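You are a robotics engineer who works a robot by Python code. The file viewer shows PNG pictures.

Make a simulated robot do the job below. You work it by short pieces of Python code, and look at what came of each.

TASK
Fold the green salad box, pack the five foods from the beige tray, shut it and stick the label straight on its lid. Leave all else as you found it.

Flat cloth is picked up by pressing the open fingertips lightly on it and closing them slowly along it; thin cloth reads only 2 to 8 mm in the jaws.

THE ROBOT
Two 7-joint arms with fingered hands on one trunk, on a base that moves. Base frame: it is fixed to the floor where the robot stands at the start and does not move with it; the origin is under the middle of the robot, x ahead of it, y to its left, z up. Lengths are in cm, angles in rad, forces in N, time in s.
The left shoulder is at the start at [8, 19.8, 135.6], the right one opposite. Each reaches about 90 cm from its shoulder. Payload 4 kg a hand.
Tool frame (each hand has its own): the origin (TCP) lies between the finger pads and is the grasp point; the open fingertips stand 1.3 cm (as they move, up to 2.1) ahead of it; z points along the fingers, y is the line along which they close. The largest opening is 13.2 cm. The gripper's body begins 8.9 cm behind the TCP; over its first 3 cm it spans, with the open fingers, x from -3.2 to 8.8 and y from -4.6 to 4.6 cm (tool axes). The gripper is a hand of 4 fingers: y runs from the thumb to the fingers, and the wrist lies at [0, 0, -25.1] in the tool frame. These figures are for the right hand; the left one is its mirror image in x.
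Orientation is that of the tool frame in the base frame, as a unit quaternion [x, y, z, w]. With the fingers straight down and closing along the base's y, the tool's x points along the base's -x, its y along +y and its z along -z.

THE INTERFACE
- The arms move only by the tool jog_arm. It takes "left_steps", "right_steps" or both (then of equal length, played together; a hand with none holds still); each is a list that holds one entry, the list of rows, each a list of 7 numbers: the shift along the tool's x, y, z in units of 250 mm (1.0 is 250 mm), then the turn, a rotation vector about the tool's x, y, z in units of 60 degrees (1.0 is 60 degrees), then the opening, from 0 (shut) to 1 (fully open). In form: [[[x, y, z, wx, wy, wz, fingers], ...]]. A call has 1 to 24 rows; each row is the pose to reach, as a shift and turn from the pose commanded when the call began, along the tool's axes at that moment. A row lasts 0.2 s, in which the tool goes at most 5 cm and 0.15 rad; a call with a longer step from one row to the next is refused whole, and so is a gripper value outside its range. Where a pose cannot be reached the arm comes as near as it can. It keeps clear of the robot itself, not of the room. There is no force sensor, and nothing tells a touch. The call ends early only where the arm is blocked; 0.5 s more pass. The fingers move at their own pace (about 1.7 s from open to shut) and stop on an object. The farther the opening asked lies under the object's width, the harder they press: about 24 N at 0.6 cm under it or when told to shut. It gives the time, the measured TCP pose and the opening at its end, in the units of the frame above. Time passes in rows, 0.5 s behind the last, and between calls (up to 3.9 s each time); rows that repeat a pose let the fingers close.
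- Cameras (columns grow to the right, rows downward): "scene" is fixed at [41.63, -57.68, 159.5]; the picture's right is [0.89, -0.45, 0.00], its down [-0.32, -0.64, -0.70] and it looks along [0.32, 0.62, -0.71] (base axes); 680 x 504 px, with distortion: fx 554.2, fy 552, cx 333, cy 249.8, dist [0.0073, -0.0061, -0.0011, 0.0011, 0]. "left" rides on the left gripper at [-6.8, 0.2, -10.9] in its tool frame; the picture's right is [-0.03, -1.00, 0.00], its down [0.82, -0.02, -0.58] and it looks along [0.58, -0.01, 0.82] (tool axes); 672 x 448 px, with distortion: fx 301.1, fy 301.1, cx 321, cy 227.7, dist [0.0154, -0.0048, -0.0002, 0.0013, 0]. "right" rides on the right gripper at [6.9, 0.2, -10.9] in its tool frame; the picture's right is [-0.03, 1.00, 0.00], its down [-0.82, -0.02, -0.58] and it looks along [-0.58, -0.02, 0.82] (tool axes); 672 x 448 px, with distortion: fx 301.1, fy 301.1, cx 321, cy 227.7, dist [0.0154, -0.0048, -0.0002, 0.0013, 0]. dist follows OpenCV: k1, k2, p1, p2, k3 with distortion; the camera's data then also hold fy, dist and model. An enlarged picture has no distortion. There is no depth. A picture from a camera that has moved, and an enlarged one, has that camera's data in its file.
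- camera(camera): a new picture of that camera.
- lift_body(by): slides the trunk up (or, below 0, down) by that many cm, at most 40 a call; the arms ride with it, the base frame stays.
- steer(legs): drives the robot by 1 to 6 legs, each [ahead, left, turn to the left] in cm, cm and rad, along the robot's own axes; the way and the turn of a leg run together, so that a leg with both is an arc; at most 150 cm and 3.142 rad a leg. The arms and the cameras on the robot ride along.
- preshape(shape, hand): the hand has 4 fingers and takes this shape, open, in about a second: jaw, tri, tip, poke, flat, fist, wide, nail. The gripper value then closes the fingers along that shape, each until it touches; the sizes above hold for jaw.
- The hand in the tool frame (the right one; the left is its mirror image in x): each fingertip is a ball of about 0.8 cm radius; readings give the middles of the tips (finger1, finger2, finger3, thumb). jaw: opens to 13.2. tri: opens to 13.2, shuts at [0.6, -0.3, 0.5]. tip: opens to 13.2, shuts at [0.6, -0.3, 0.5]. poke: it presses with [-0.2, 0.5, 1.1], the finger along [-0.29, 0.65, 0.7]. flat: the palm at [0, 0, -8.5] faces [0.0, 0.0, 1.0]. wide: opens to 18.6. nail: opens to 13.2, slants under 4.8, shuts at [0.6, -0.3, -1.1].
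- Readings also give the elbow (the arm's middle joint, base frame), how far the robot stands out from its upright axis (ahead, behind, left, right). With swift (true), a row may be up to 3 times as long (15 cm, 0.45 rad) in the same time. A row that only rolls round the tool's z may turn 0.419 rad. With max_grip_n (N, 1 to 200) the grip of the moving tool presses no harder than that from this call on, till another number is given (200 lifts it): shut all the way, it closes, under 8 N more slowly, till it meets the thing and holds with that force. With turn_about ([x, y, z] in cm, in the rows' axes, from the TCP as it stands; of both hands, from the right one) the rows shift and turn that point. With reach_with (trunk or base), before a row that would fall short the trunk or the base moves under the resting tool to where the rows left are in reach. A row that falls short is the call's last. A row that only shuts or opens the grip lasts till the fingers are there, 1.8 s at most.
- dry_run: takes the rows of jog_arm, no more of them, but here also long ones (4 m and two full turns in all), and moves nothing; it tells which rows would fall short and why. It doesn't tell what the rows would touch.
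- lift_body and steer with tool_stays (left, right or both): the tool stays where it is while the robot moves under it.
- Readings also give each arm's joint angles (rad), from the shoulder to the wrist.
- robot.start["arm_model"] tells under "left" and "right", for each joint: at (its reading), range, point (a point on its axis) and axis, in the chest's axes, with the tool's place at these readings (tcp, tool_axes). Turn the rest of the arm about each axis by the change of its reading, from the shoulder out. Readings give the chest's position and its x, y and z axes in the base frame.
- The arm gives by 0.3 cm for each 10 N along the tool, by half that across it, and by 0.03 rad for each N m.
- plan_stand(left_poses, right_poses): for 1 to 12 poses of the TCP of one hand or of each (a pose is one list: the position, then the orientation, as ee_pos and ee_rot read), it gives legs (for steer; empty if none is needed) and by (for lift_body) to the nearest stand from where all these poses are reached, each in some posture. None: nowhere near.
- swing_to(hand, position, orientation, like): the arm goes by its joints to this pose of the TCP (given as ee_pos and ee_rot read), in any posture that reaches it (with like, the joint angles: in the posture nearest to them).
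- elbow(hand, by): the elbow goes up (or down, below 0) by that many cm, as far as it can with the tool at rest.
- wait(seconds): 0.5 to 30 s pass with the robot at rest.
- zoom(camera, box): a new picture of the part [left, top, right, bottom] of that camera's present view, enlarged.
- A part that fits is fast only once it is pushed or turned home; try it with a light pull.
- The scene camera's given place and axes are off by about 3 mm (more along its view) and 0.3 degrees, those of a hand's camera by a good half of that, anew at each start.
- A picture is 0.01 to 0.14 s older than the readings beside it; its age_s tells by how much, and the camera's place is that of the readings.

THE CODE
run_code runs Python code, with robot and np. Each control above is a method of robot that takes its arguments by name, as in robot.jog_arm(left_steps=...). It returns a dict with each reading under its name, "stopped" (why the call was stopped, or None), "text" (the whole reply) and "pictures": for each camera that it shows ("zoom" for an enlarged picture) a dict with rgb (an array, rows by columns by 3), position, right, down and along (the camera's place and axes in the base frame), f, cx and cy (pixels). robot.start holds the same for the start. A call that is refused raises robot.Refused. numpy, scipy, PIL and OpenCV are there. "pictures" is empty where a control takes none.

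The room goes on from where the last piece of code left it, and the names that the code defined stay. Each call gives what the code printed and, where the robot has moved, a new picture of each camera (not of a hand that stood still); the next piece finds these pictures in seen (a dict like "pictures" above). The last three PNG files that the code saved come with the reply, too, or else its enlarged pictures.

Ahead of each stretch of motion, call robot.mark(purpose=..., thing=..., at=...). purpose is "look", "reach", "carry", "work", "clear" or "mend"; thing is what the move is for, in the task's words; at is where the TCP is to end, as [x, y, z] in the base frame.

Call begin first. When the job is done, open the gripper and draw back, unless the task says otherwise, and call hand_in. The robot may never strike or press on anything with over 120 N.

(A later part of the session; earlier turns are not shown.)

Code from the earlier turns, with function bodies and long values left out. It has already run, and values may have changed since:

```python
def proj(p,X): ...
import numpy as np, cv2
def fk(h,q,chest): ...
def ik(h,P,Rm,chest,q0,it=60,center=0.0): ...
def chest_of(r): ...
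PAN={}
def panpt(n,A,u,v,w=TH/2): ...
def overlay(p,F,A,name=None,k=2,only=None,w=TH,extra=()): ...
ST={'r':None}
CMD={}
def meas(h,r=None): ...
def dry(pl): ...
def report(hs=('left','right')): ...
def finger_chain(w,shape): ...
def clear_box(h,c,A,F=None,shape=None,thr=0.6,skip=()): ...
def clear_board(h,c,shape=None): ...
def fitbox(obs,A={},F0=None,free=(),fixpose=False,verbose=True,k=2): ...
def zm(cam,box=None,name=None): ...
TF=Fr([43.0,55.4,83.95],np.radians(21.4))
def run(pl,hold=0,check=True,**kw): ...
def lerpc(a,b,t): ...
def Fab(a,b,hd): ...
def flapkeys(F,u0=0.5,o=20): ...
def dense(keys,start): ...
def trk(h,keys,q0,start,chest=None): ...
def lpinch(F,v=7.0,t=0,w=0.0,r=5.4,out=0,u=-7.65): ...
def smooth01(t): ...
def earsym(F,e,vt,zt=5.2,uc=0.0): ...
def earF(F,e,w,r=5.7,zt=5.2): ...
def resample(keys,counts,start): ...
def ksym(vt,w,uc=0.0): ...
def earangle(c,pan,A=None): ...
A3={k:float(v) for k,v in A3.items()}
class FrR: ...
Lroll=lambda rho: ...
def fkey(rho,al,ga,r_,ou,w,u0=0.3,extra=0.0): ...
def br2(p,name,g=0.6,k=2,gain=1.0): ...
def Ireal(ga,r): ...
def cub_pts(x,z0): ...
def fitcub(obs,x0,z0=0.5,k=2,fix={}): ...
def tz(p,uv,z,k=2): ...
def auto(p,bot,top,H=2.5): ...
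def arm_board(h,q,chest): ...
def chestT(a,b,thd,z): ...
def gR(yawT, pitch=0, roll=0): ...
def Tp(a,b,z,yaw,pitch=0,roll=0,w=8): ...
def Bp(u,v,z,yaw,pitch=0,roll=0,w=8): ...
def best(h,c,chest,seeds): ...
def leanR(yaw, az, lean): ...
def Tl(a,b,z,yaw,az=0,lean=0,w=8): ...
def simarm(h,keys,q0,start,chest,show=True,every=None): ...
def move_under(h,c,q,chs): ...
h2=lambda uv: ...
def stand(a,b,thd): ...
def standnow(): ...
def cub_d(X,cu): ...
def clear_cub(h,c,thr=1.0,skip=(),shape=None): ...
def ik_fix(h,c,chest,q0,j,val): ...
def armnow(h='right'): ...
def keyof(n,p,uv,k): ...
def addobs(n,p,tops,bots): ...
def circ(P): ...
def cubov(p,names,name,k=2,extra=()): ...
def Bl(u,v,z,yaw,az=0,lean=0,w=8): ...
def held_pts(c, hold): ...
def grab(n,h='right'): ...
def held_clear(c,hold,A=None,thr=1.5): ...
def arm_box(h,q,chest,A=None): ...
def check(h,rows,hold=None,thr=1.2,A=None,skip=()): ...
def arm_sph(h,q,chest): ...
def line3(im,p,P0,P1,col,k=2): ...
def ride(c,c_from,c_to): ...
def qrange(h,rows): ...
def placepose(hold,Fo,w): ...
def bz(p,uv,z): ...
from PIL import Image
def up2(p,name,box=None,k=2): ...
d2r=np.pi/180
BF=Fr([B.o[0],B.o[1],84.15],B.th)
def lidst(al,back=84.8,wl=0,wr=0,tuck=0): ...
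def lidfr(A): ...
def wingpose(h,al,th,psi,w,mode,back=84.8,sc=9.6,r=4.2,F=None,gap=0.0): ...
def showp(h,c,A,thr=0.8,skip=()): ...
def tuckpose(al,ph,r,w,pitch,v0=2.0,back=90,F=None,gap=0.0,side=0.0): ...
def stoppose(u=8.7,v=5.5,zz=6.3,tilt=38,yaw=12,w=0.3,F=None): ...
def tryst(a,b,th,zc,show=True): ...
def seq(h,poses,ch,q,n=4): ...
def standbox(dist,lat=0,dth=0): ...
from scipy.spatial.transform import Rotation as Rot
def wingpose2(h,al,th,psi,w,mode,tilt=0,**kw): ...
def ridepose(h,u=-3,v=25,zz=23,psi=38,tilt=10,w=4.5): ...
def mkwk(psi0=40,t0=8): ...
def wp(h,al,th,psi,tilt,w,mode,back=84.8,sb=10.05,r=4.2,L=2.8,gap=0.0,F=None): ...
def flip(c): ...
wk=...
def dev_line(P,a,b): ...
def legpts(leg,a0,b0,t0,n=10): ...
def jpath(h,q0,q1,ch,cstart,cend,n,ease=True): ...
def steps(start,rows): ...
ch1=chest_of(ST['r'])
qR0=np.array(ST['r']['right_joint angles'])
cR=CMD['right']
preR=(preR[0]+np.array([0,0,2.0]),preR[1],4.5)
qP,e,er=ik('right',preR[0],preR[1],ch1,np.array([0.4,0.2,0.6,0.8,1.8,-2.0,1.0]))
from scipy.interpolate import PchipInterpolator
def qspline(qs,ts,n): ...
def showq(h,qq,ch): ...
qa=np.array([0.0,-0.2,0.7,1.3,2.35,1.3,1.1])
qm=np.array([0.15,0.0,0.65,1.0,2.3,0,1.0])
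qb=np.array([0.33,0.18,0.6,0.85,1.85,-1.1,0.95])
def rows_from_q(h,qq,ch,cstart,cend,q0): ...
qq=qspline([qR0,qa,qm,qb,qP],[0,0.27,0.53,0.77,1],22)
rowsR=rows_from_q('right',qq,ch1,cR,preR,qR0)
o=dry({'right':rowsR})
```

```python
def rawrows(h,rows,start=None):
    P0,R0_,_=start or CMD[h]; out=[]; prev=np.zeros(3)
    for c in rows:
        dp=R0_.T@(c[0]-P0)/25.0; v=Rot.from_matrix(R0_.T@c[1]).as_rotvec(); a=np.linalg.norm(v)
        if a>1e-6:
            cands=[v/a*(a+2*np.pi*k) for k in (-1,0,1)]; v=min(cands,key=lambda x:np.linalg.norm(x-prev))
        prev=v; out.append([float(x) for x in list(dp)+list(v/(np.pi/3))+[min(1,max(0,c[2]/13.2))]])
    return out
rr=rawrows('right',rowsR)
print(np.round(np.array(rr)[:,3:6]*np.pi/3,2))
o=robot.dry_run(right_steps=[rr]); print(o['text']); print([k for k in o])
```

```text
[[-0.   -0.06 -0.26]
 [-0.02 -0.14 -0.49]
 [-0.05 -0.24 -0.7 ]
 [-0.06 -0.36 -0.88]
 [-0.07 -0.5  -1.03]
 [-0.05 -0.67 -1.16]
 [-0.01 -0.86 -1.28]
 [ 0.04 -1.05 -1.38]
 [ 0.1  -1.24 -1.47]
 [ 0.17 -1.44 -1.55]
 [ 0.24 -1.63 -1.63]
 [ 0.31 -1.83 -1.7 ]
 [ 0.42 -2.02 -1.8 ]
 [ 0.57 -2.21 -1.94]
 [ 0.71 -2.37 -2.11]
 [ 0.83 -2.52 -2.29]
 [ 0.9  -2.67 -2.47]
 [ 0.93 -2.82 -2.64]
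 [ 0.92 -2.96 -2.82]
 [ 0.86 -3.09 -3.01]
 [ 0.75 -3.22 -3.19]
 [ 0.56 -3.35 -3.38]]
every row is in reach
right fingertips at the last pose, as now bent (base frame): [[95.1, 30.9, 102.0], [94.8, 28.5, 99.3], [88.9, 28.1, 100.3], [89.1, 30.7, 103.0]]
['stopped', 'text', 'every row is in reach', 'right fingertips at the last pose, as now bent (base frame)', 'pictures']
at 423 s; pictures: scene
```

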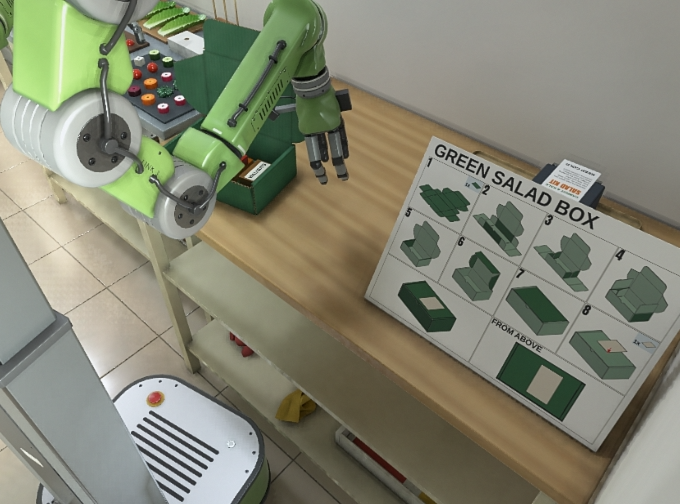

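```python
WL={h:[wp(h,al,th,ps,tl,w,m,back=bk) for al,th,ps,tl,w,m,bk in wk] for h in ('left','right')}
idx=[1,3,5,7,8,9,10,11,12,13,15,17,19,21]
test=[rowsR[i] for i in idx]+[WL['right'][i] for i in (0,2,5,6,7,8,9)]
o=robot.dry_run(right_steps=[rawrows('right',test)]); print(o['text'])
pL1=zm('left',None,'l1.png'); overlay(pL1,BF,A3,'ov.png')
```

```text
every row is in reach
right fingertips at the last pose, as now bent (base frame): [[71.6, 32.0, 99.6], [74.8, 32.0, 97.8], [72.4, 28.6, 93.5], [69.1, 28.6, 95.2]]
at 423 s; pictures: scene, l1.png, ov.png
```

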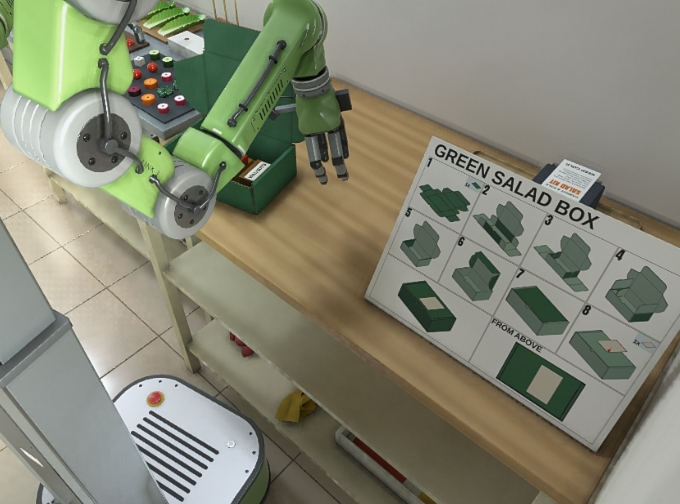

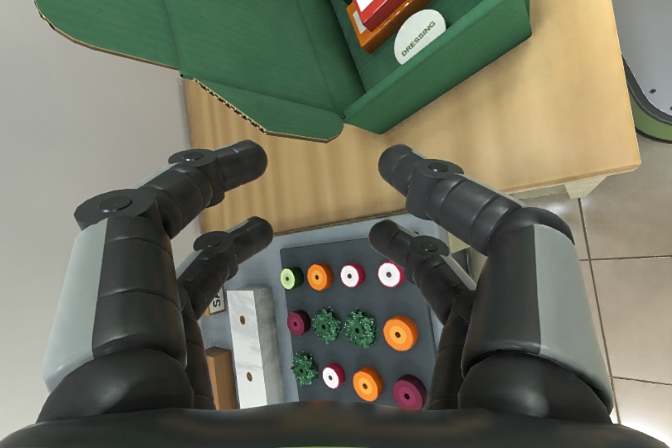

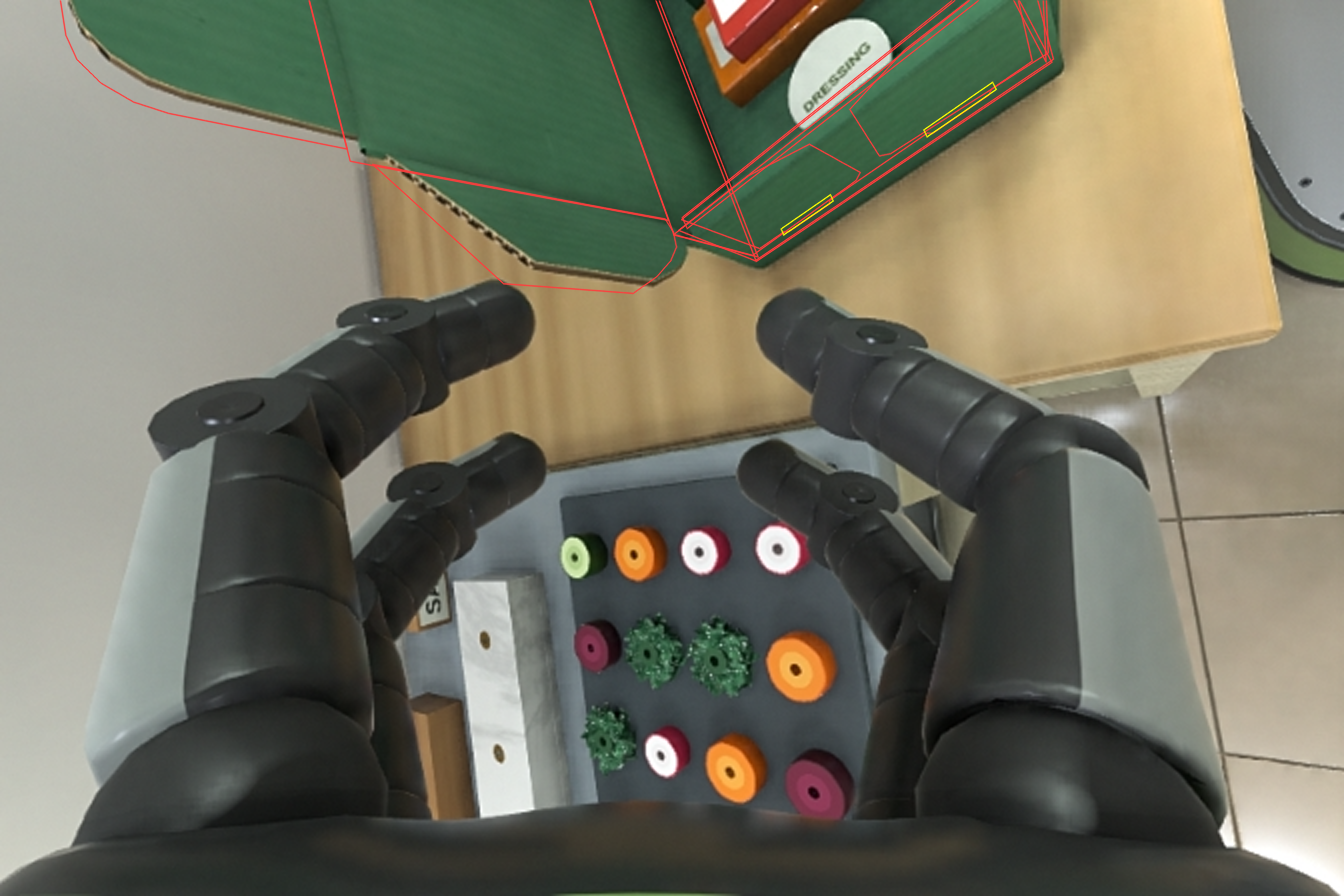

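```python
preL=wp('left',100.6,22,30,36,4.5,'edge',gap=3.5); preL=(preL[0]+np.array([0,0,2.0]),preL[1],4.5)
cL=CMD['left']
viaL=(BF.o+BF.R@np.array([8.5,25.0,20.5]),lerpc(cL,preL,0.55)[1],4.5)
rowsL=resample([viaL,preL],[11,11],cL)
print(steps(cL,rowsL),[clear_box('left',c,A3,BF,thr=3) for c in rowsL[::3]])
kw=dict(left_steps=[rawrows('left',rowsL)],right_steps=[rawrows('right',rowsR)])
o=robot.dry_run(**kw); print(o['text'])
if 'every row is in reach' in o['text']:
    robot.mark(purpose="reach",thing="wings of the lid",at=[float(x) for x in preR[0]])
    r=robot.jog_arm(swift=True,**kw); ST['r']=r; print(r['stopped'])
    if r['stopped'] is None: CMD['left']=rowsL[-1]; CMD['right']=rowsR[-1]
    report()
```

```text
[0.6  0.06] [{}, {}, {}, {}, {}, {}, {}, {}]
every row is in reach
left fingertips at the last pose, as now bent (base frame): [[67.1, 67.6, 102.5], [64.9, 68.2, 99.8], [62.2, 62.8, 100.8], [64.6, 62.3, 103.5]]
right fingertips at the last pose, as now bent (base frame): [[95.1, 30.9, 102.0], [94.8, 28.5, 99.3], [88.9, 28.1, 100.3], [89.1, 30.7, 103.0]]
None
left box [13.84 22.55 17.99] meas-cmd [-0.04 -0.04  0.22] rot [-0.22 -0.07  0.05] w 4.52 q [ 0.47  0.01  1.2   0.3   1.48 -1.92  0.74]
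right box [ 16.46 -23.17  17.5 ] meas-cmd [ 0.14 -0.13  0.19] rot [-0.23  0.06  0.24] w 4.39 q [ 0.41  0.21  0.93  0.39  1.47 -1.91  0.77]
t 428.9 chest [28.8, 14.12, 143.26] stopped None
at 429 s; pictures: scene, right, left
```

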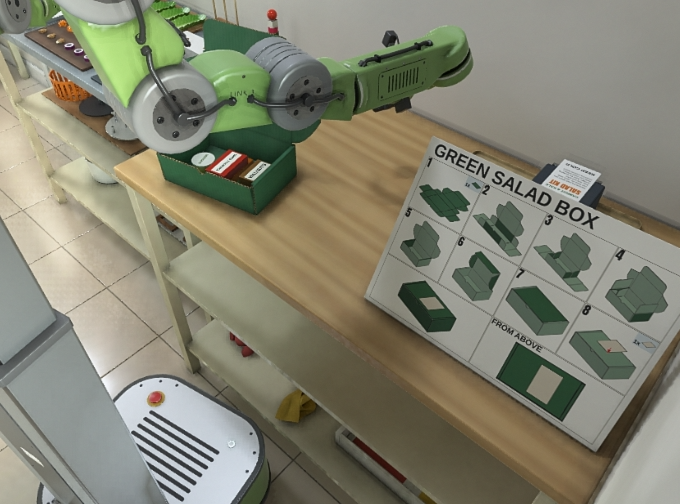

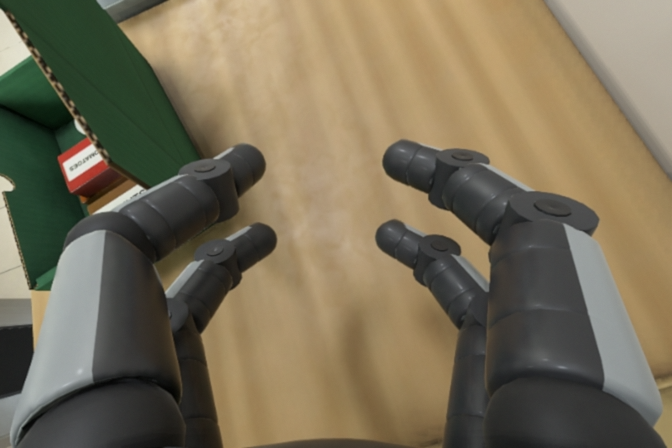

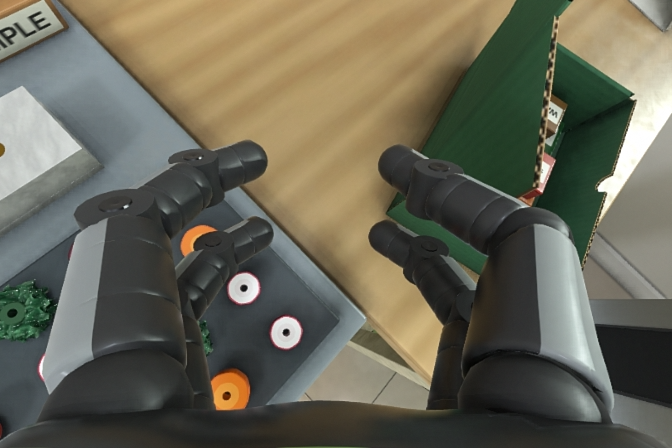

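```python
pR2=seen['right']; pL2=seen['left']
overlay(pR2,BF,A3,'ovr.png',only=['wingR','lid','front','sideR','back','tuck']); overlay(pL2,BF,A3,'ovl.png',only=['wingL','lid','front','sideL','back','tuck'])
```

```text
at 429 s; pictures: ovr.png, ovl.png
```

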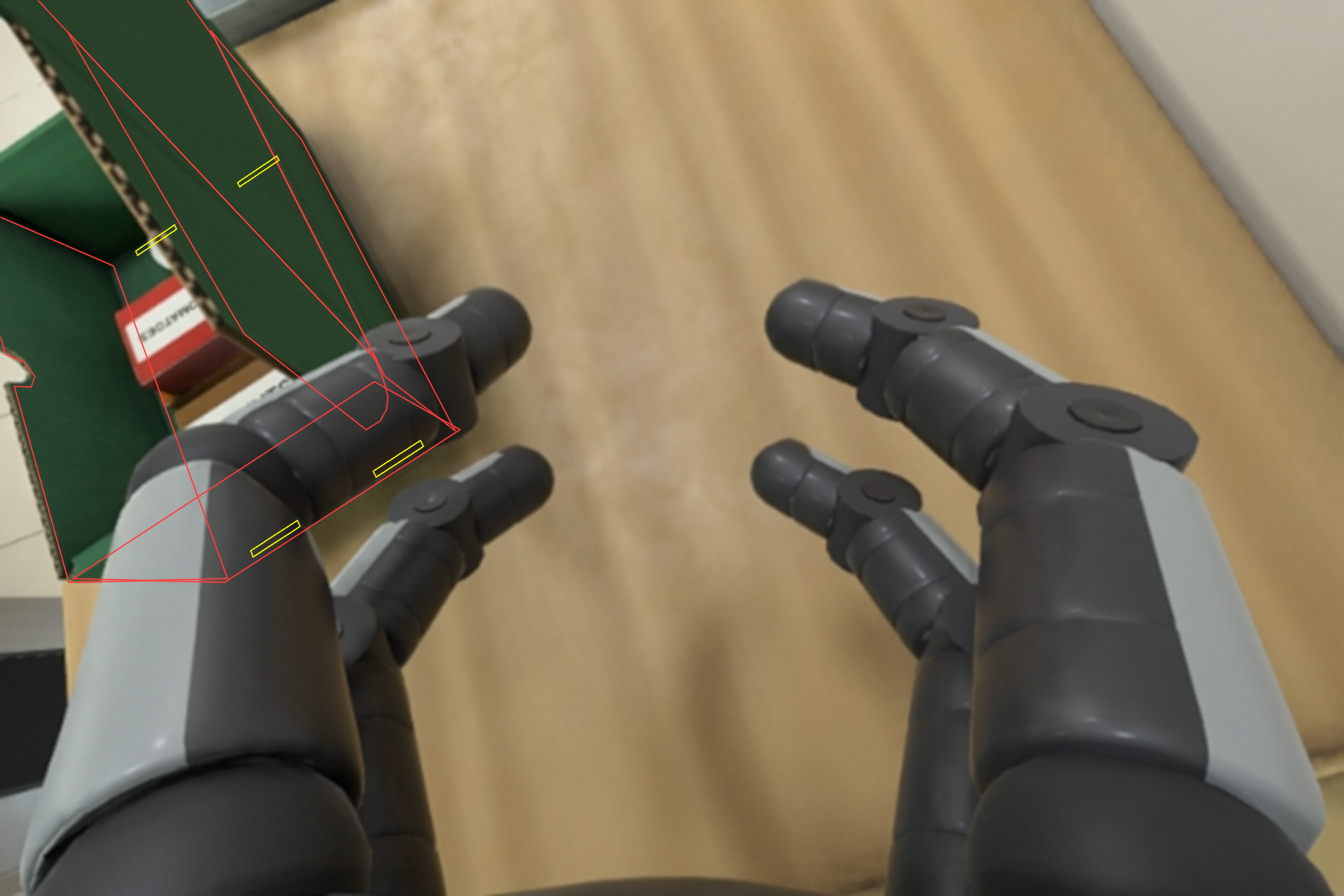

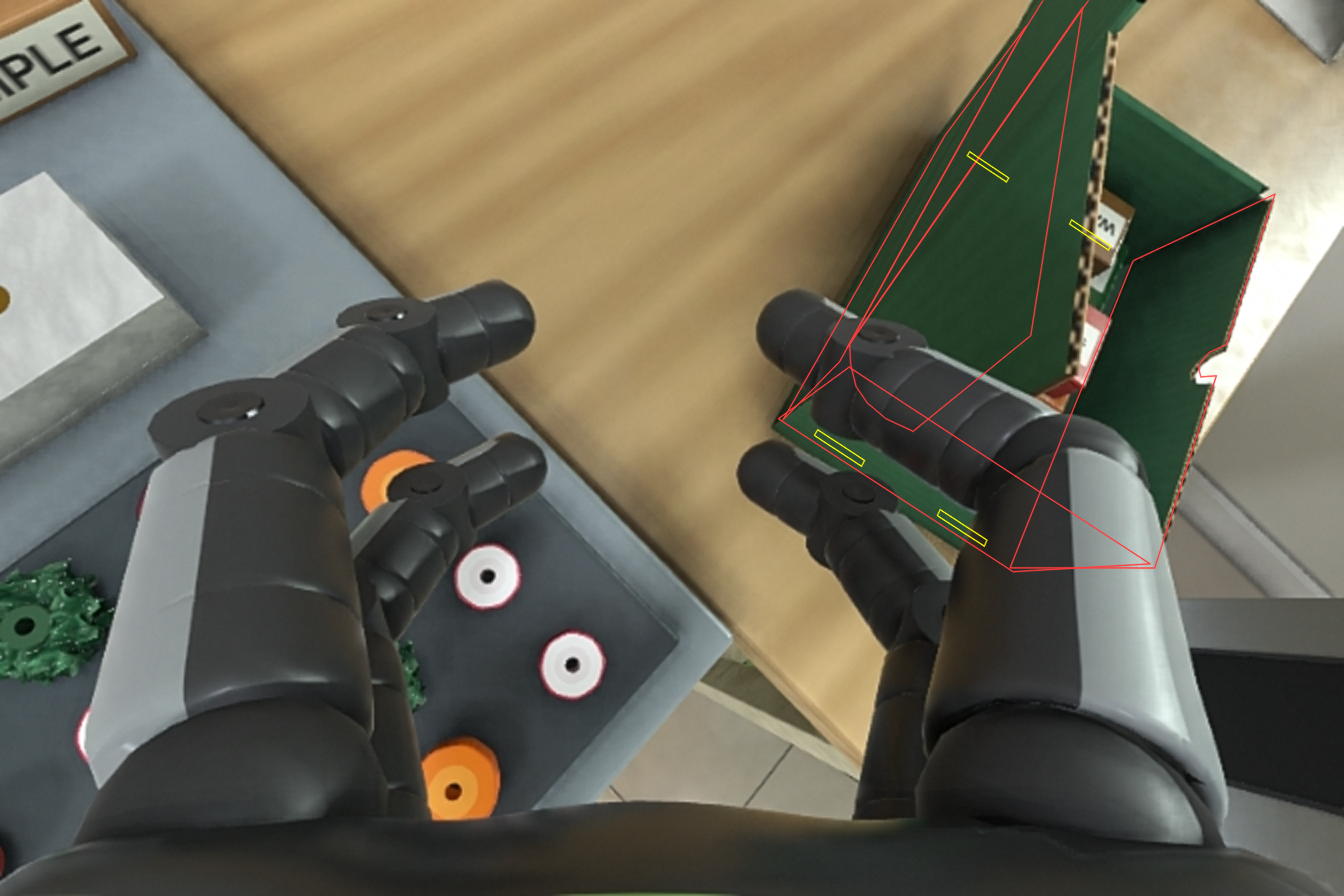

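```python
obs=[(pL2,'wingL',(27.1,17.6,0.15),(1073,376)),(pL2,'wingL',(29.3,11.15,0.15),(1112,33)),(pL2,'base',(7.8,12.22,0),(772,427)),(pL2,'front',(-15.1,-11.83,0.15),(1273,197)),(pL2,'front',(-14.1,0,0.3),(1193,372)),
(pR2,'wingR',(27.1,-17.6,0.15),(222,330)),(pR2,'front',(-15.1,-11.83,0.15),(62,578)),(pR2,'front',(-14.1,0,0.3),(30,378)),
(pL1,'wingL',(27.1,17.6,0.15),(530,264)),(pL1,'lid',(30.05,11,0.15),(362,153)),(pL1,'base',(7.8,12.22,0),(762,268)),(pL1,'base',(-7.8,12.22,0),(1063,68))]
o=fitbox(obs,A3,BF,free=('lid','wingL','wingR')); print(o)
```

```text
pose [65.32 39.32 84.15] 34.48 deg in old frame [-0.06  0.27  0.  ] {'lid': np.float64(-2.2), 'wingL': np.float64(27.0), 'wingR': np.float64(-1.0)} res [0.16 0.2  0.11 0.21 0.33 0.01 0.19 0.41 0.15 0.14 0.11 0.05]
(<Fr object at 0x7f546c4cc050>, {'back': 84.8, 'lid': np.float64(-2.2215965167100378), 'wingL': np.float64(26.97284988368688), 'earBR': 90, 'earBL': 89.0, 'front': 84.6, 'earFL': 90.0, 'sideL': 90.0, 'topL': 82.0, 'inL': 98.0, 'wingR': np.float64(-0.9594303893574359), 'earFR': 90, 'sideR': 90, 'topR': 84, 'inR': 96})
at 429 s; pictures: none, as the robot has not moved
```

```python
BF,A4=o
thR=[0,4,10,17,25,33,42,51,60,70,80]; thL=[27,27,27,29,33,39,46,53,60,70,80]; als=[97.4,94.5,92.5,91.5,91.5,92,93,94,95,95,95]
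def wrow(h,al,th,gap=0.0):
    if th<=61: return wp(h,al,th,30,36,4.5,'edge',gap=gap)
    return wp(h,al,th,np.interp(th,[60,70,82,97,114],[30,28,22,10,-5]),36,4.5,'face',gap=gap)
R_=[wrow('right',a,t,-0.1) for a,t in zip(als,thR)]
L_=[wrow('left',a,t,g) for a,t,g in zip(als,thL,[0.9,0.4,0.1,0,0,0,0,0,0,0,0])]
rowsR=[lerpc(CMD['right'],R_[0],t) for t in (0.3,0.65,0.88)]+R_
rowsL=[lerpc(CMD['left'],L_[0],t) for t in (0.3,0.65,0.88)]+L_
print(steps(CMD['right'],rowsR),steps(CMD['left'],rowsL))
for c,c2 in zip(rowsR,rowsL): print(np.round(BF.inv(c[0]),2),np.round(BF.inv(c2[0]),2))
robot.mark(purpose="work",thing="wings of the lid",at=[float(x) for x in rowsR[-1][0]])
r=run({'left':rowsL,'right':rowsR})
```

```text
[1.5  0.09] [1.26 0.09]
[ 15.57 -22.37  16.72] [13.31 21.62 17.13]
[ 14.78 -21.18  16.26] [12.42 20.89 16.62]
[ 14.26 -20.4   15.95] [11.84 20.41 16.29]
[ 13.99 -19.99  15.8 ] [11.54 20.16 16.11]
[ 13.11 -19.98  16.11] [10.83 19.74 16.29]
[ 12.12 -19.9   16.3 ] [10.37 19.48 16.38]
[ 11.18 -19.73  16.39] [ 9.96 19.29 16.42]
[ 10.32 -19.41  16.41] [ 9.56 19.06 16.43]
[  9.58 -18.98  16.42] [ 9.07 18.66 16.44]
[  8.91 -18.36  16.44] [ 8.62 18.13 16.45]
[  8.34 -17.62  16.48] [ 8.25 17.52 16.48]
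[  7.9  -16.77  16.53] [ 7.95 16.86 16.52]
[  7.46 -15.96  16.57] [ 7.49 16.05 16.56]
[  7.35 -15.1   16.58] [ 7.37 15.2  16.57]
left box [ 7.1  15.36 17.04] meas-cmd [-0.13 -0.15  0.27] rot [-0.21 -0.19  0.01] w 4.47 q [ 0.4  -0.43  1.42  0.52  1.52 -1.9   0.64]
right box [  7.51 -14.8   17.06] meas-cmd [ 0.12 -0.    0.28] rot [-0.11  0.13  0.18] w 4.46 q [ 0.33 -0.34  1.23  0.69  1.54 -1.94  0.73]
t 432.3 chest [28.64, 13.98, 143.22] stopped None
at 432 s; pictures: scene, right, left
```

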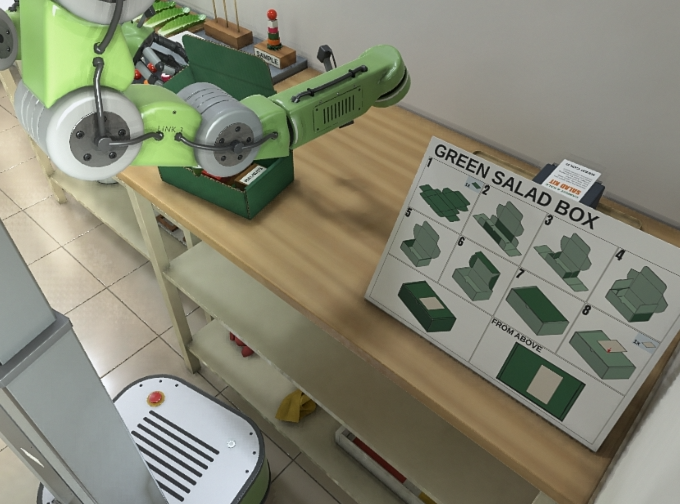

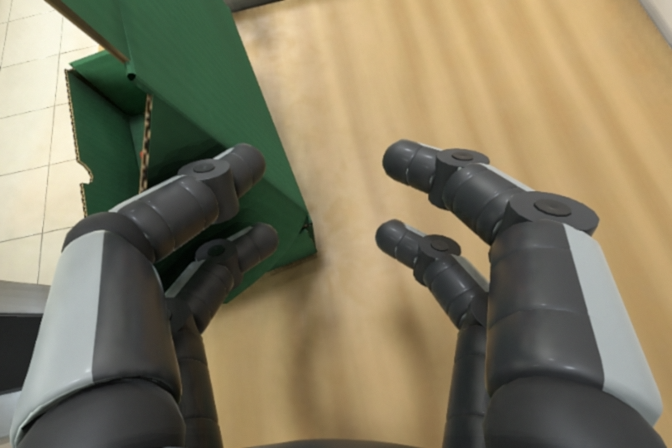

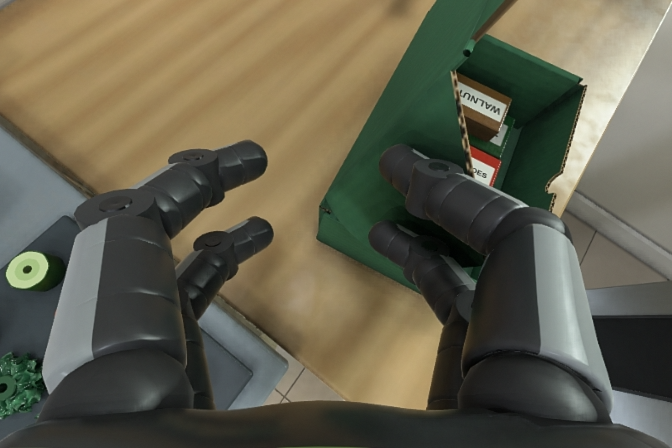

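```python
pR3=seen['right']; pL3=seen['left']; pS3=seen['scene']
br2(pR3,'a.png',0.6,2,1.0); br2(pL3,'b.png',0.6,2,1.0)
pS3z=zm('scene',[130,20,330,230],'c.png')
```

```text
at 433 s; pictures: a.png, b.png, c.png
```

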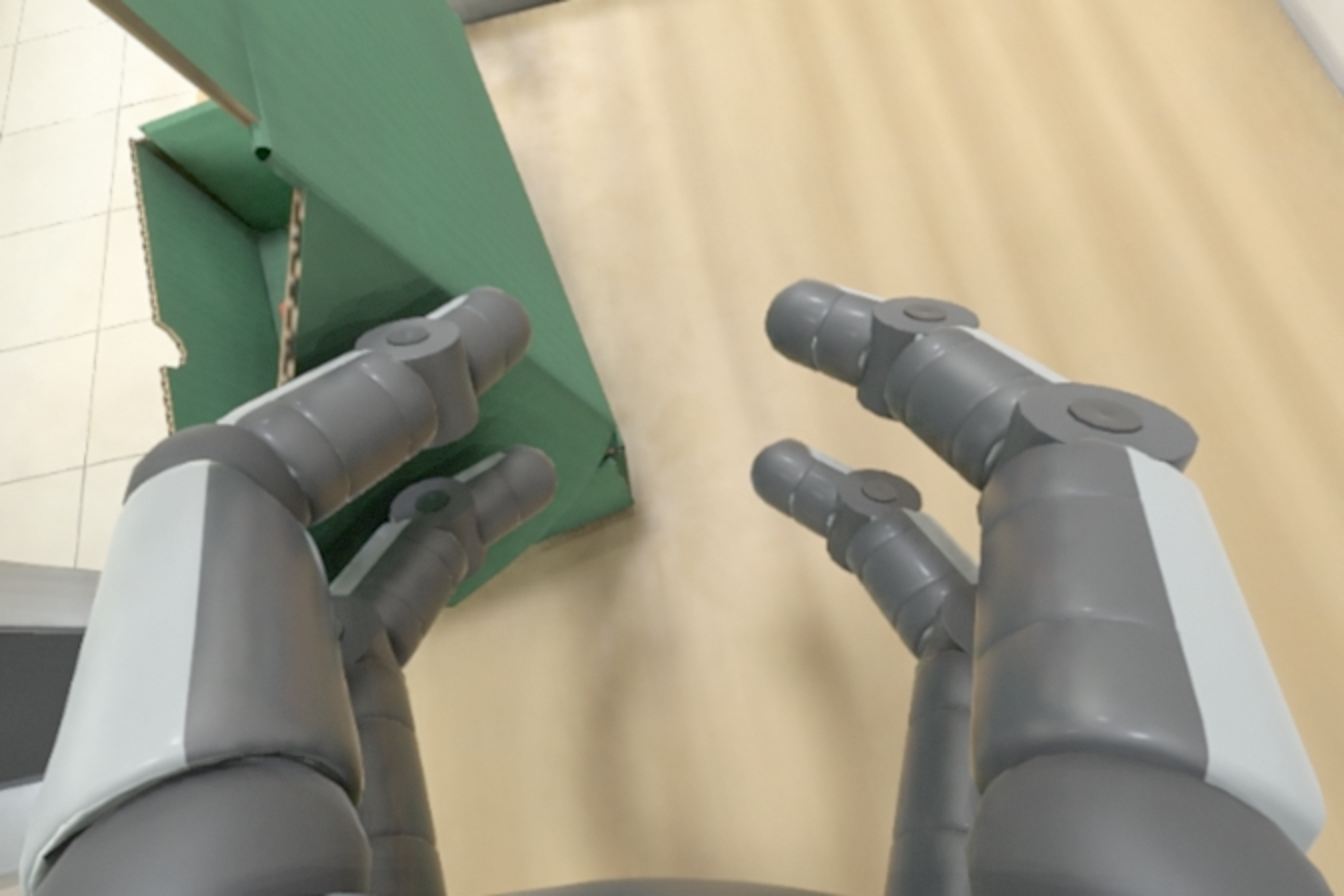

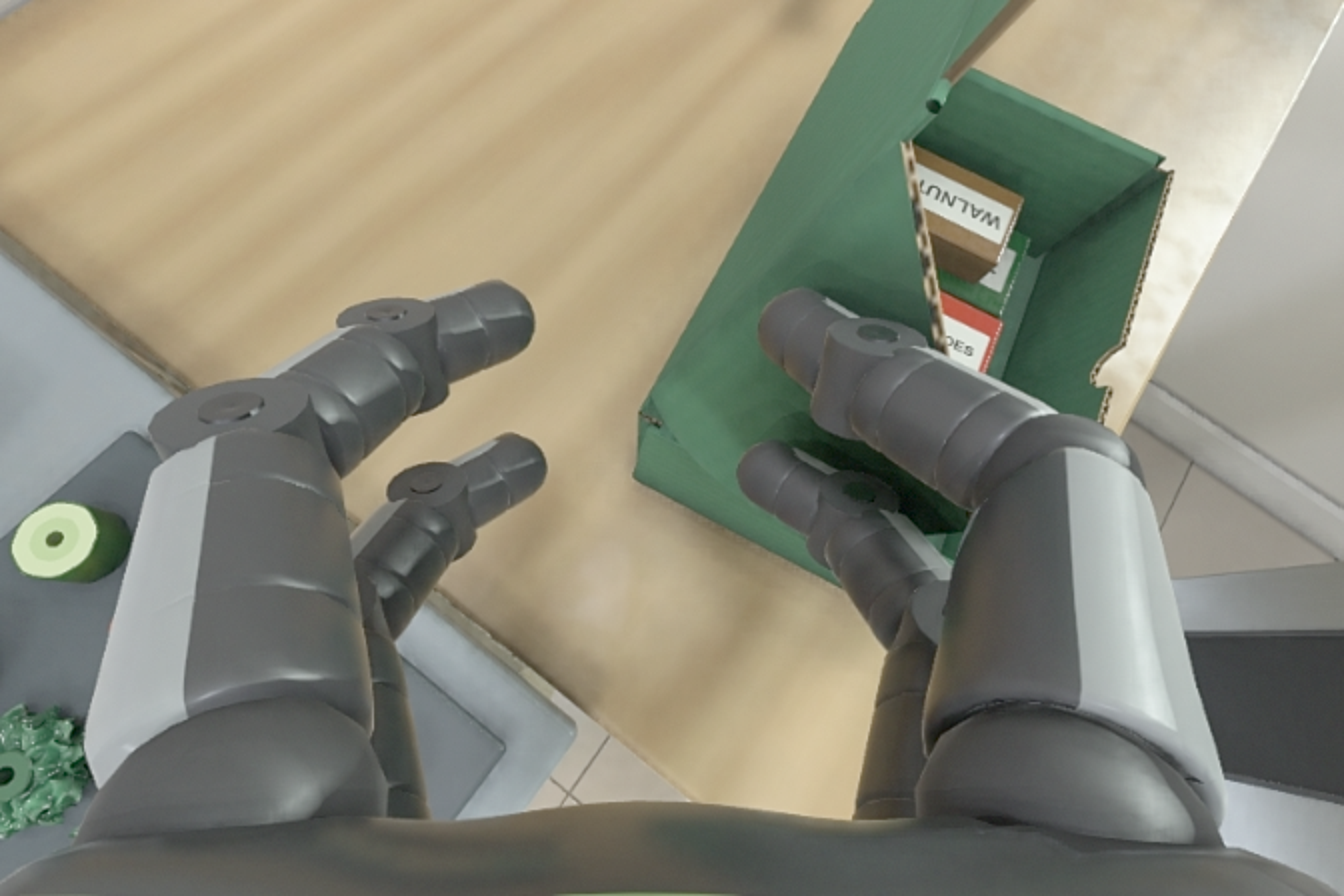

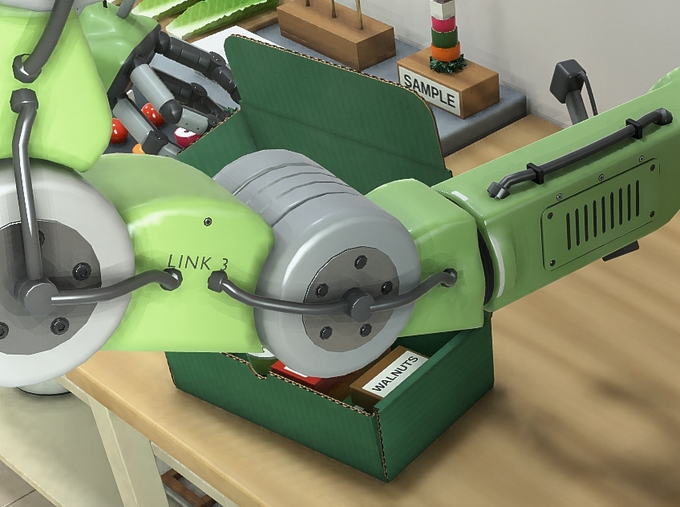

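```python
obs=[(pR3,'lid',(30.05,-11,0.15),(262,153)),(pR3,'wingR',(29.3,-11.3,0.15),(300,190)),(pR3,'front',(-15.1,11.83,0.15),(134,142)),(pR3,'front',(-14.1,0,0.3),(184,356)),(pR3,'base',(7.8,-12.22,0),(634,507)),(pR3,'wingR',(21.6,-17.6,0.15),(450,606)),(pR3,'back',(15.1,-11.83,0),(620,440)),
(pL3,'lid',(30.05,11,0.15),(932,105)),(pL3,'wingL',(29.3,11.3,0.15),(907,143)),(pL3,'front',(-15.1,-11.83,0.15),(1171,172)),(pL3,'front',(-14.1,0,0.3),(1092,376)),(pL3,'base',(7.8,12.22,0),(634,478)),(pL3,'back',(15.1,11.83,0),(641,411))]
A_=dict(A4); A_.update(lid=15,wingL=50,wingR=45,back=88)
F5,A5=fitbox([o_ for o_ in obs if o_[2]!=(21.6,-17.6,0.15)],A_,BF,free=('lid','back'))
print(BF.inv(F5.o),(F5.th-BF.th)/d2r)
def ovw(p,F,A,pan,angs,name):
    im=Image.fromarray(np.asarray(p['rgb']).astype('uint8')).resize((1344,896),Image.LANCZOS)
    im=Image.fromarray((255*(np.asarray(im)/255.)**0.6).astype('uint8'))
    from PIL import ImageDraw
    dr=ImageDraw.Draw(im)
    for a,col in zip(angs,['red','yellow','cyan','magenta','blue']):
        A2=dict(A); A2[pan]=a
        pts=[proj(p,F.o+F.R@panpt(pan,A2,u,v)) for u,v in PAN[pan][3]]
        pts=[(float(x[0])*2,float(x[1])*2) for x in pts]; dr.line(pts+[pts[0]],fill=col,width=1)
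    im.save(name)
ovw(pR3,F5,A5,'wingR',[30,45,60,75],'a.png'); ovw(pL3,F5,A5,'wingL',[30,45,60,75],'b.png')
```

```text
pose [64.42 38.74 84.15] 31.28 deg in old frame [-1.08  0.03  0.  ] {'lid': np.float64(13.9), 'back': np.float64(86.2)} res [0.31 0.44 0.05 0.23 0.19 0.29 0.06 0.29 0.13 0.13 0.18 0.21]
[-1.08  0.03  0.  ] -3.196949041589475
Traceback (most recent call last):
  File "code356", line 16, in <module>
    ovw(pR3,F5,A5,'wingR',[30,45,60,75],'a.png'); ovw(pL3,F5,A5,'wingL',[30,45,60,75],'b.png')
    ~~~^^^^^^^^^^^^^^^^^^^^^^^^^^^^^^^^^^^^^^^^^
  File "code356", line 14, in ovw
    pts=[(float(x[0])*2,float(x[1])*2) for x in pts]; dr.line(pts+[pts[0]],fill=col,width=1)
          ~~~~~^^^^^^
TypeError: only length-1 arrays can be converted to Python scalars
at 433 s; pictures: none, as the robot has not moved
```

```python
def ovw(p,F,A,pan,angs,name):
    im=Image.fromarray(np.asarray(p['rgb']).astype('uint8')).resize((1344,896),Image.LANCZOS)
    im=Image.fromarray((255*(np.asarray(im)/255.)**0.6).astype('uint8'))
    from PIL import ImageDraw
    dr=ImageDraw.Draw(im)
    for a,col in zip(angs,['red','yellow','cyan','magenta','blue']):
        A2=dict(A); A2[pan]=a
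        pts=[np.ravel(proj(p,F.o+F.R@panpt(pan,A2,u,v))) for u,v in PAN[pan][3]]
        pts=[(float(x[0])*2,float(x[1])*2) for x in pts]; dr.line(pts+[pts[0]],fill=col,width=1)
    im.save(name)
ovw(pR3,F5,A5,'wingR',[30,45,60,75],'a.png'); ovw(pL3,F5,A5,'wingL',[30,45,60,75],'b.png')
for h,pan in (('right','wingR'),('left','wingL')):
    for a in (45,55,60,65,70,75,80):
        A2=dict(A5); A2[pan]=a; print(h,a,clear_box(h,meas(h),A2,F5,thr=1.5))
```

```text
Traceback (most recent call last):
  File "code357", line 14, in <module>
    A2=dict(A5); A2[pan]=a; print(h,a,clear_box(h,meas(h),A2,F5,thr=1.5))
                                      ~~~~~~~~~^^^^^^^^^^^^^^^^^^^^^^^^^
IndexError: tuple index out of range
at 433 s; pictures: a.png, b.png
```

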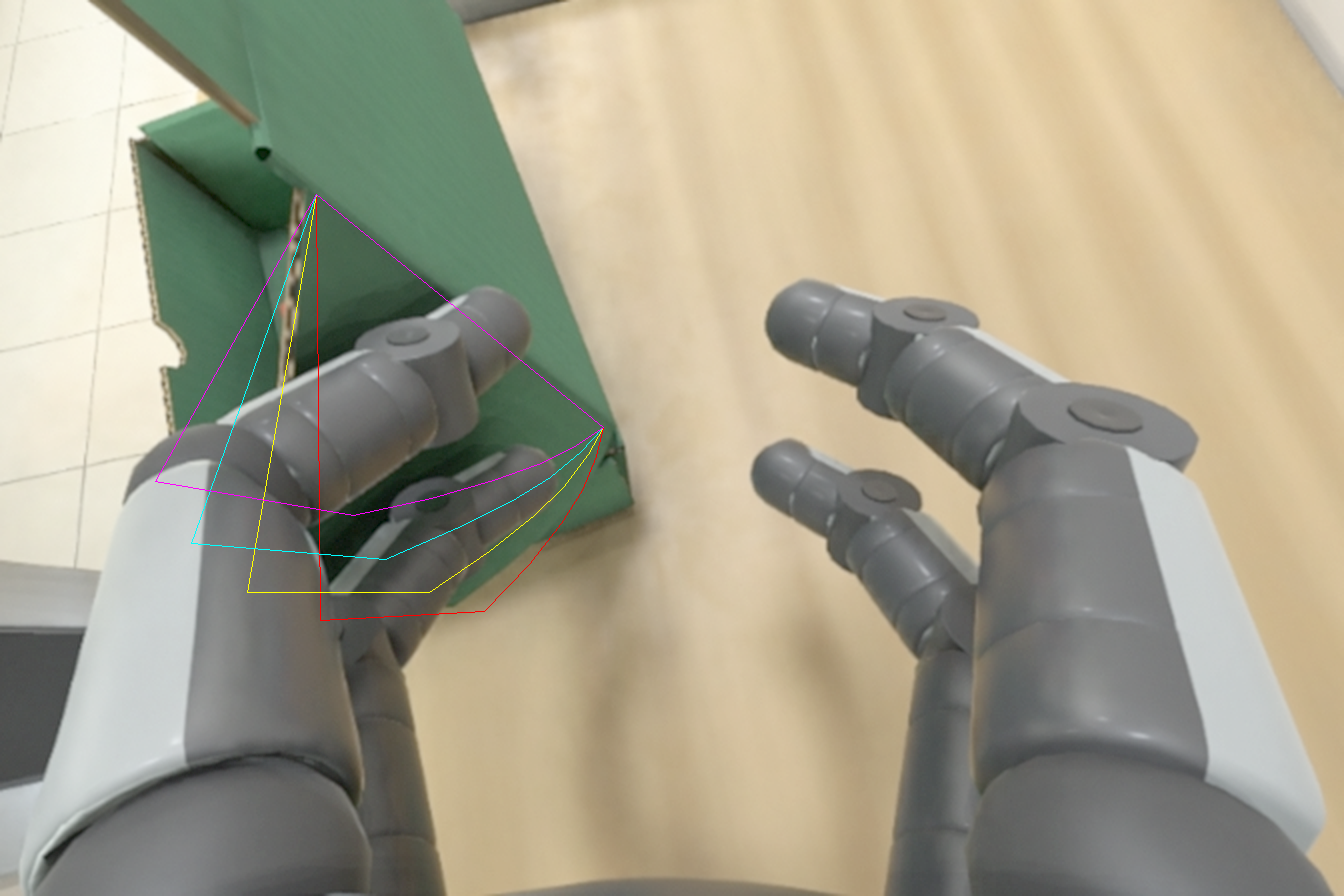

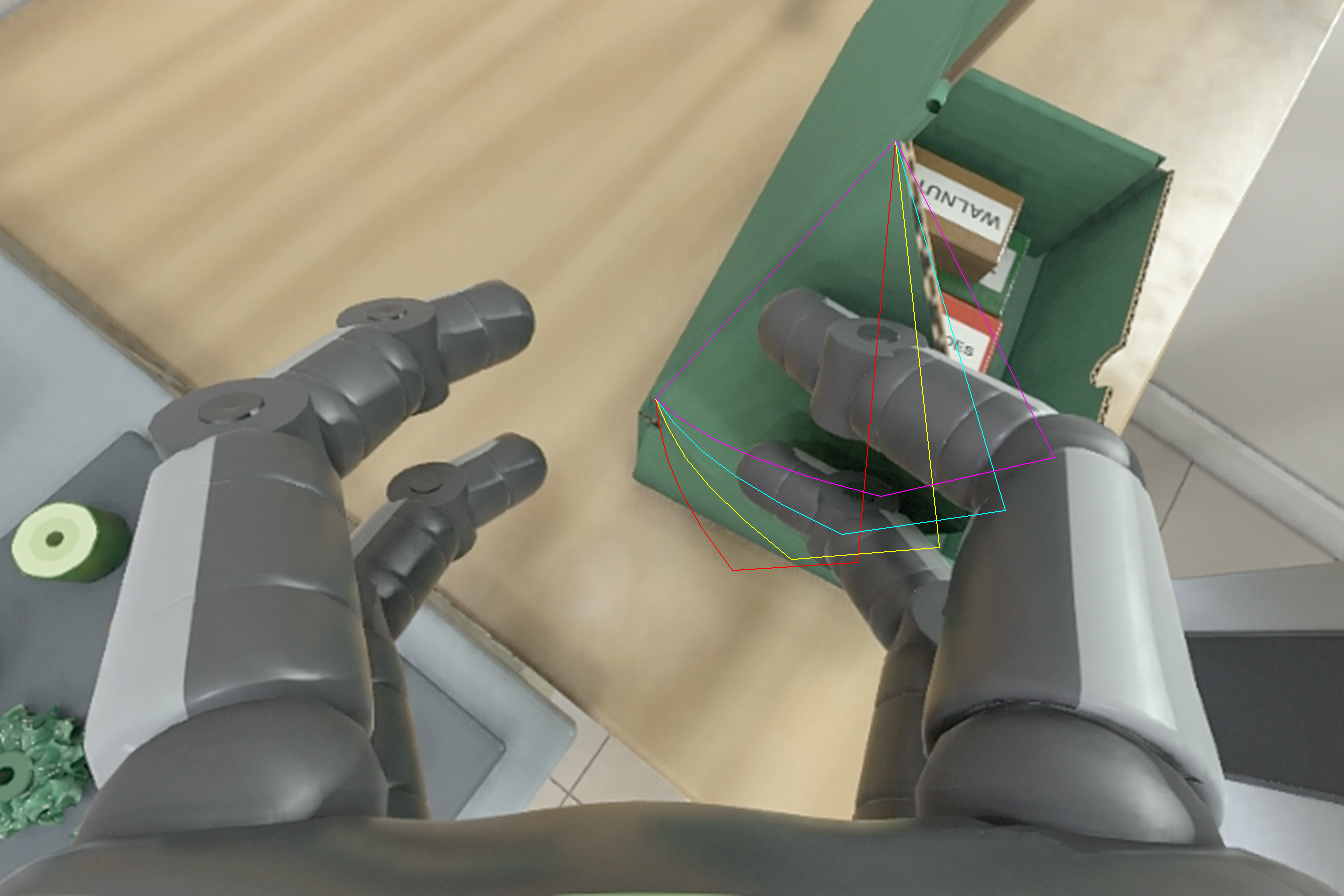

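```python
A5['wingR']=39; A5['wingL']=54
def mz(h):
    m=meas(h); return (m[0],m[1],float(ST['r'][h+'_opening']) if h+'_opening' in ST['r'] else CMD[h][2])
print([k for k in ST['r'] if 'right' in k])
def wingcoords(h,c,A,F):
    H,s,d=lidfr(A); sg=-1 if h=='right' else 1; o=np.array([0,sg,0.]); th=A['wingR' if h=='right' else 'wingL']*d2r
    e=o*np.cos(th)+d*np.sin(th); n=o*np.sin(th)-d*np.cos(th)
    ch=np.array(finger_chain(c[2],'jaw')); sx=1 if h=='right' else -1
    for nm,x,sy in (('upF',1.8*sx,-1),('loF',-1.8*sx,-1),('upR',1.8*sx,1)):
        out=[]
        for k in (3,2,1):
            # front side is the y whose direction has a positive forward part
            yy=np.sign((F.R.T@c[1][:,1])@d)*(-sy)
            P=F.inv(c[0]+c[1]@np.array([x,yy*ch[k][0],ch[k][1]]))-H-o*11
            out.append('s%.1f r%.1f n%.2f|out%.1f fwd%.1f'%(P@s,P@e,P@n,P@o,P@d))
        print(h[0],nm,'  ;  '.join(out))
for h in ('right','left'):
    wingcoords(h,mz(h),A5,F5); print(clear_box(h,mz(h),A5,F5,thr=1.2))
for pan,sg in (('wingR',-1),('wingL',1)):
    print([np.round(panpt(pan,A5,u,sg*v),2).tolist() for u,v in [(15.3,11),(15.6,12.2),(16.4,13.6),(17.7,14.9)]])
print(panpt('topL',A5,0,19.7,0),panpt('topL',A5,0,20.32,0))
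```

```text
['right_ee_pos', 'right_ee_rot', 'right_gripper_width', 'right_shape', 'right_fingertips', 'right_joint angles', 'right_elbow', "right joints allow a turn about the tool's z of"]
r upF s10.6 r0.4 n1.44|out1.2 fwd-0.9  ;  s12.2 r2.1 n1.30|out2.4 fwd0.3  ;  s14.7 r4.7 n1.31|out4.5 fwd1.9
r loF s8.0 r2.9 n1.58|out3.2 fwd0.6  ;  s9.6 r4.6 n1.45|out4.5 fwd1.7  ;  s12.1 r7.2 n1.45|out6.5 fwd3.4
r upR s9.1 r-1.5 n7.04|out3.3 fwd-6.4  ;  s10.2 r-0.4 n8.80|out5.2 fwd-7.1  ;  s12.0 r1.3 n11.40|out8.2 fwd-8.1
{'lid': (0.55, 'tip-'), 'wingR': (0.16, 'mid-')}
l upF s10.9 r1.7 n1.02|out1.8 fwd0.8  ;  s12.5 r3.3 n1.11|out2.9 fwd2.1  ;  s15.0 r5.9 n1.46|out4.7 fwd3.9
l loF s8.3 r4.1 n1.56|out3.7 fwd2.4  ;  s9.9 r5.8 n1.65|out4.7 fwd3.7  ;  s12.4 r8.4 n2.01|out6.5 fwd5.6
l upR s9.5 r-1.0 n6.30|out4.5 fwd-4.5  ;  s10.6 r-0.3 n8.18|out6.5 fwd-5.0  ;  s12.4 r1.1 n10.98|out9.5 fwd-5.6
{'lid': (1.01, 'tip-'), 'wingL': (0.01, 'mid-')}
[[8.11, -11.0, 7.78], [7.31, -11.93, 7.94], [6.3, -13.02, 8.58], [5.27, -14.03, 9.71]]
[[8.11, 11.0, 7.78], [7.1, 11.71, 7.91], [5.84, 12.53, 8.49], [4.58, 13.29, 9.59]]
[ 0.   12.09  7.93] [ 0.   11.48  8.01]
at 433 s; pictures: none, as the robot has not moved
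```

```python
def mz(h):
    m=meas(h); return (m[0],m[1],float(ST['r'][h+'_gripper_width']))
def thpush(h,c,A,F,lo=-10):
    pan='wingR' if h=='right' else 'wingL'; sk=tuple(k for k in PAN if k!=pan)
    th=150
    while th>lo:
        A2=dict(A); A2[pan]=th; o=clear_box(h,c,A2,F,thr=0.0,skip=sk)
        if o: return th+1,o[pan][1]
        th-=1
    return None
BF=F5
BK=86.0
def plough(h,al,th,gap=0.0): return wp(h,al,th,52,15,4.5,'edge',back=BK,sb=9.6,L=3.0,gap=gap)
P1={'right':plough('right',86,42),'left':plough('left',86,52)}
for h in P1:
    print(h,np.round(BF.inv(CMD[h][0]),2),'->',np.round(BF.inv(P1[h][0]),2),np.linalg.norm(Rot.from_matrix(CMD[h][1].T@P1[h][1]).as_rotvec()))
    for t in np.linspace(0,1,7):
        c=lerpc(CMD[h],P1[h],t); print('  ',round(t,2),[thpush(h,c,lidst(al,BK),BF) for al in (80,84,88)])
```

```text
right [  9.26 -14.64  16.58] -> [  7.5  -19.33  15.55] 0.7361091213527581
   0.0 [(40, 'mid-'), (55, 'tip-'), (74, 'tip-')]
   0.17 [(41, 'mid-'), (49, 'mid-'), (57, 'mid-')]
   0.33 [(43, 'mid-'), (49, 'mid-'), (55, 'mid-')]
   0.5 [(44, 'mid-'), (50, 'mid-'), (53, 'mid-')]
   0.67 [(45, 'mid-'), (49, 'mid-'), (51, 'mid-')]
   0.83 [(44, 'mid-'), (45, 'mid-'), (48, 'mid-')]
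   1.0 [(40, 'mid-'), (42, 'mid-'), (43, 'mid-')]
left [ 7.59 15.62 16.57] -> [ 6.7  18.5  15.49] 0.6550978667998357
   0.0 [(52, 'mid-'), (60, 'tip-'), (68, 'tip-')]
   0.17 [(51, 'mid-'), (57, 'mid-'), (62, 'mid-')]
   0.33 [(51, 'mid-'), (56, 'mid-'), (61, 'mid-')]
   0.5 [(52, 'mid-'), (56, 'mid-'), (59, 'mid-')]
   0.67 [(53, 'mid-'), (55, 'mid-'), (58, 'mid-')]
   0.83 [(52, 'mid-'), (54, 'mid-'), (55, 'mid-')]
   1.0 [(50, 'mid-'), (52, 'mid-'), (53, 'mid-')]
at 433 s; pictures: none, as the robot has not moved
```

```python
P1={'right':plough('right',87,46),'left':plough('left',87,52)}
rows={h:[lerpc(CMD[h],P1[h],t) for t in (0.12,0.3,0.48,0.66,0.84,1.0)] for h in P1}
rows['right']+=[plough('right',88,t) for t in (55,64,72)]; rows['left']+=[plough('left',88,t) for t in (58,65,72)]
print({h:steps(CMD[h],rows[h]) for h in rows})
ch1=chest_of(ST['r'])
for h in rows:
    qs,es=seq(h,rows[h],ch1,np.array(ST['r'][h+'_joint angles']),2); print(np.round(qs[-1],2),es.max(),[arm_board(h,q,ch1) for q in qs[::2]] if h=='right' else '')
robot.mark(purpose="work",thing="wings of the lid",at=[float(x) for x in rows['right'][-1][0]])
r=run(rows)
pR3=zm('right'); pL3=zm('left')
ovw(pR3,BF,lidst(88,BK),'wingR',[45,60,72,85],'a.png'); ovw(pL3,BF,lidst(88,BK),'wingL',[45,60,72,85],'b.png')
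```

```text
{'right': array([1.04, 0.13]), 'left': array([0.81, 0.12])}
[ 0.44 -0.84  1.06  1.1   1.78 -1.21  0.16] 0.007515464431814753 [(5.8, 'wr'), (5.4, 'wr'), (7.0, 'wr'), (8.9, 'wr'), (10.6, 'wr')]
[ 0.52 -0.8   1.26  0.8   1.83 -1.38  0.13] 0.004427248736674484 
STOPPED in chunk 0 9 clock: 435.5
left_ee_pos: [60.91, 57.66, 99.81]
left_ee_rot: [0.071, 0.791, -0.037, 0.607]
left_gripper_width: 4.44
left_shape: jaw
left_fingertips: [[-1.79, 3.12, 0.48], [1.78, 3.13, 0.66], [1.78, -2.99, 0.54], [-1.75, -3.04, 0.44]]
left_joint angles: [0.553, -0.707, 1.199, 0.857, 1.791, -1.468, 0.244]
left_elbow: [24.31, 34.92, 116.52]
right_ee_pos: [80.65, 26.71, 100.22]
right_ee_rot: [0.634, 0.477, 0.499, -0.349]
right_gripper_width: 4.45
right_shape: jaw
right_fingertips: [[1.8, 3.03, 0.55], [-1.8, 2.99, 0.54], [-1.81, -3.15, 0.5], [1.8, -3.04, 0.54]]
right_joint angles: [0.515, -0.771, 1
['stopped in row 7 (right hand): the arm was blocked; the commanded pose is now the measured one']
left box [ 6.59 17.92 15.86] meas-cmd [1.03 1.45 0.16] rot [ 1.4   1.02 -2.3 ] w 4.44 q [ 0.55 -0.71  1.2   0.86  1.79 -1.47  0.24]
right box [  5.55 -18.77  16.27] meas-cmd [ 1.64 -2.3   0.57] rot [-1.49  0.85  3.13] w 4.45 q [ 0.52 -0.77  1.16  0.98  1.76 -1.37  0.24]
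t 435.5 chest [28.65, 14.03, 142.51] stopped stopped in row 7 (right hand): the arm was blocked; the commanded pose is now the measured one
at 435 s; pictures: scene, right, left, a.png, b.png
```

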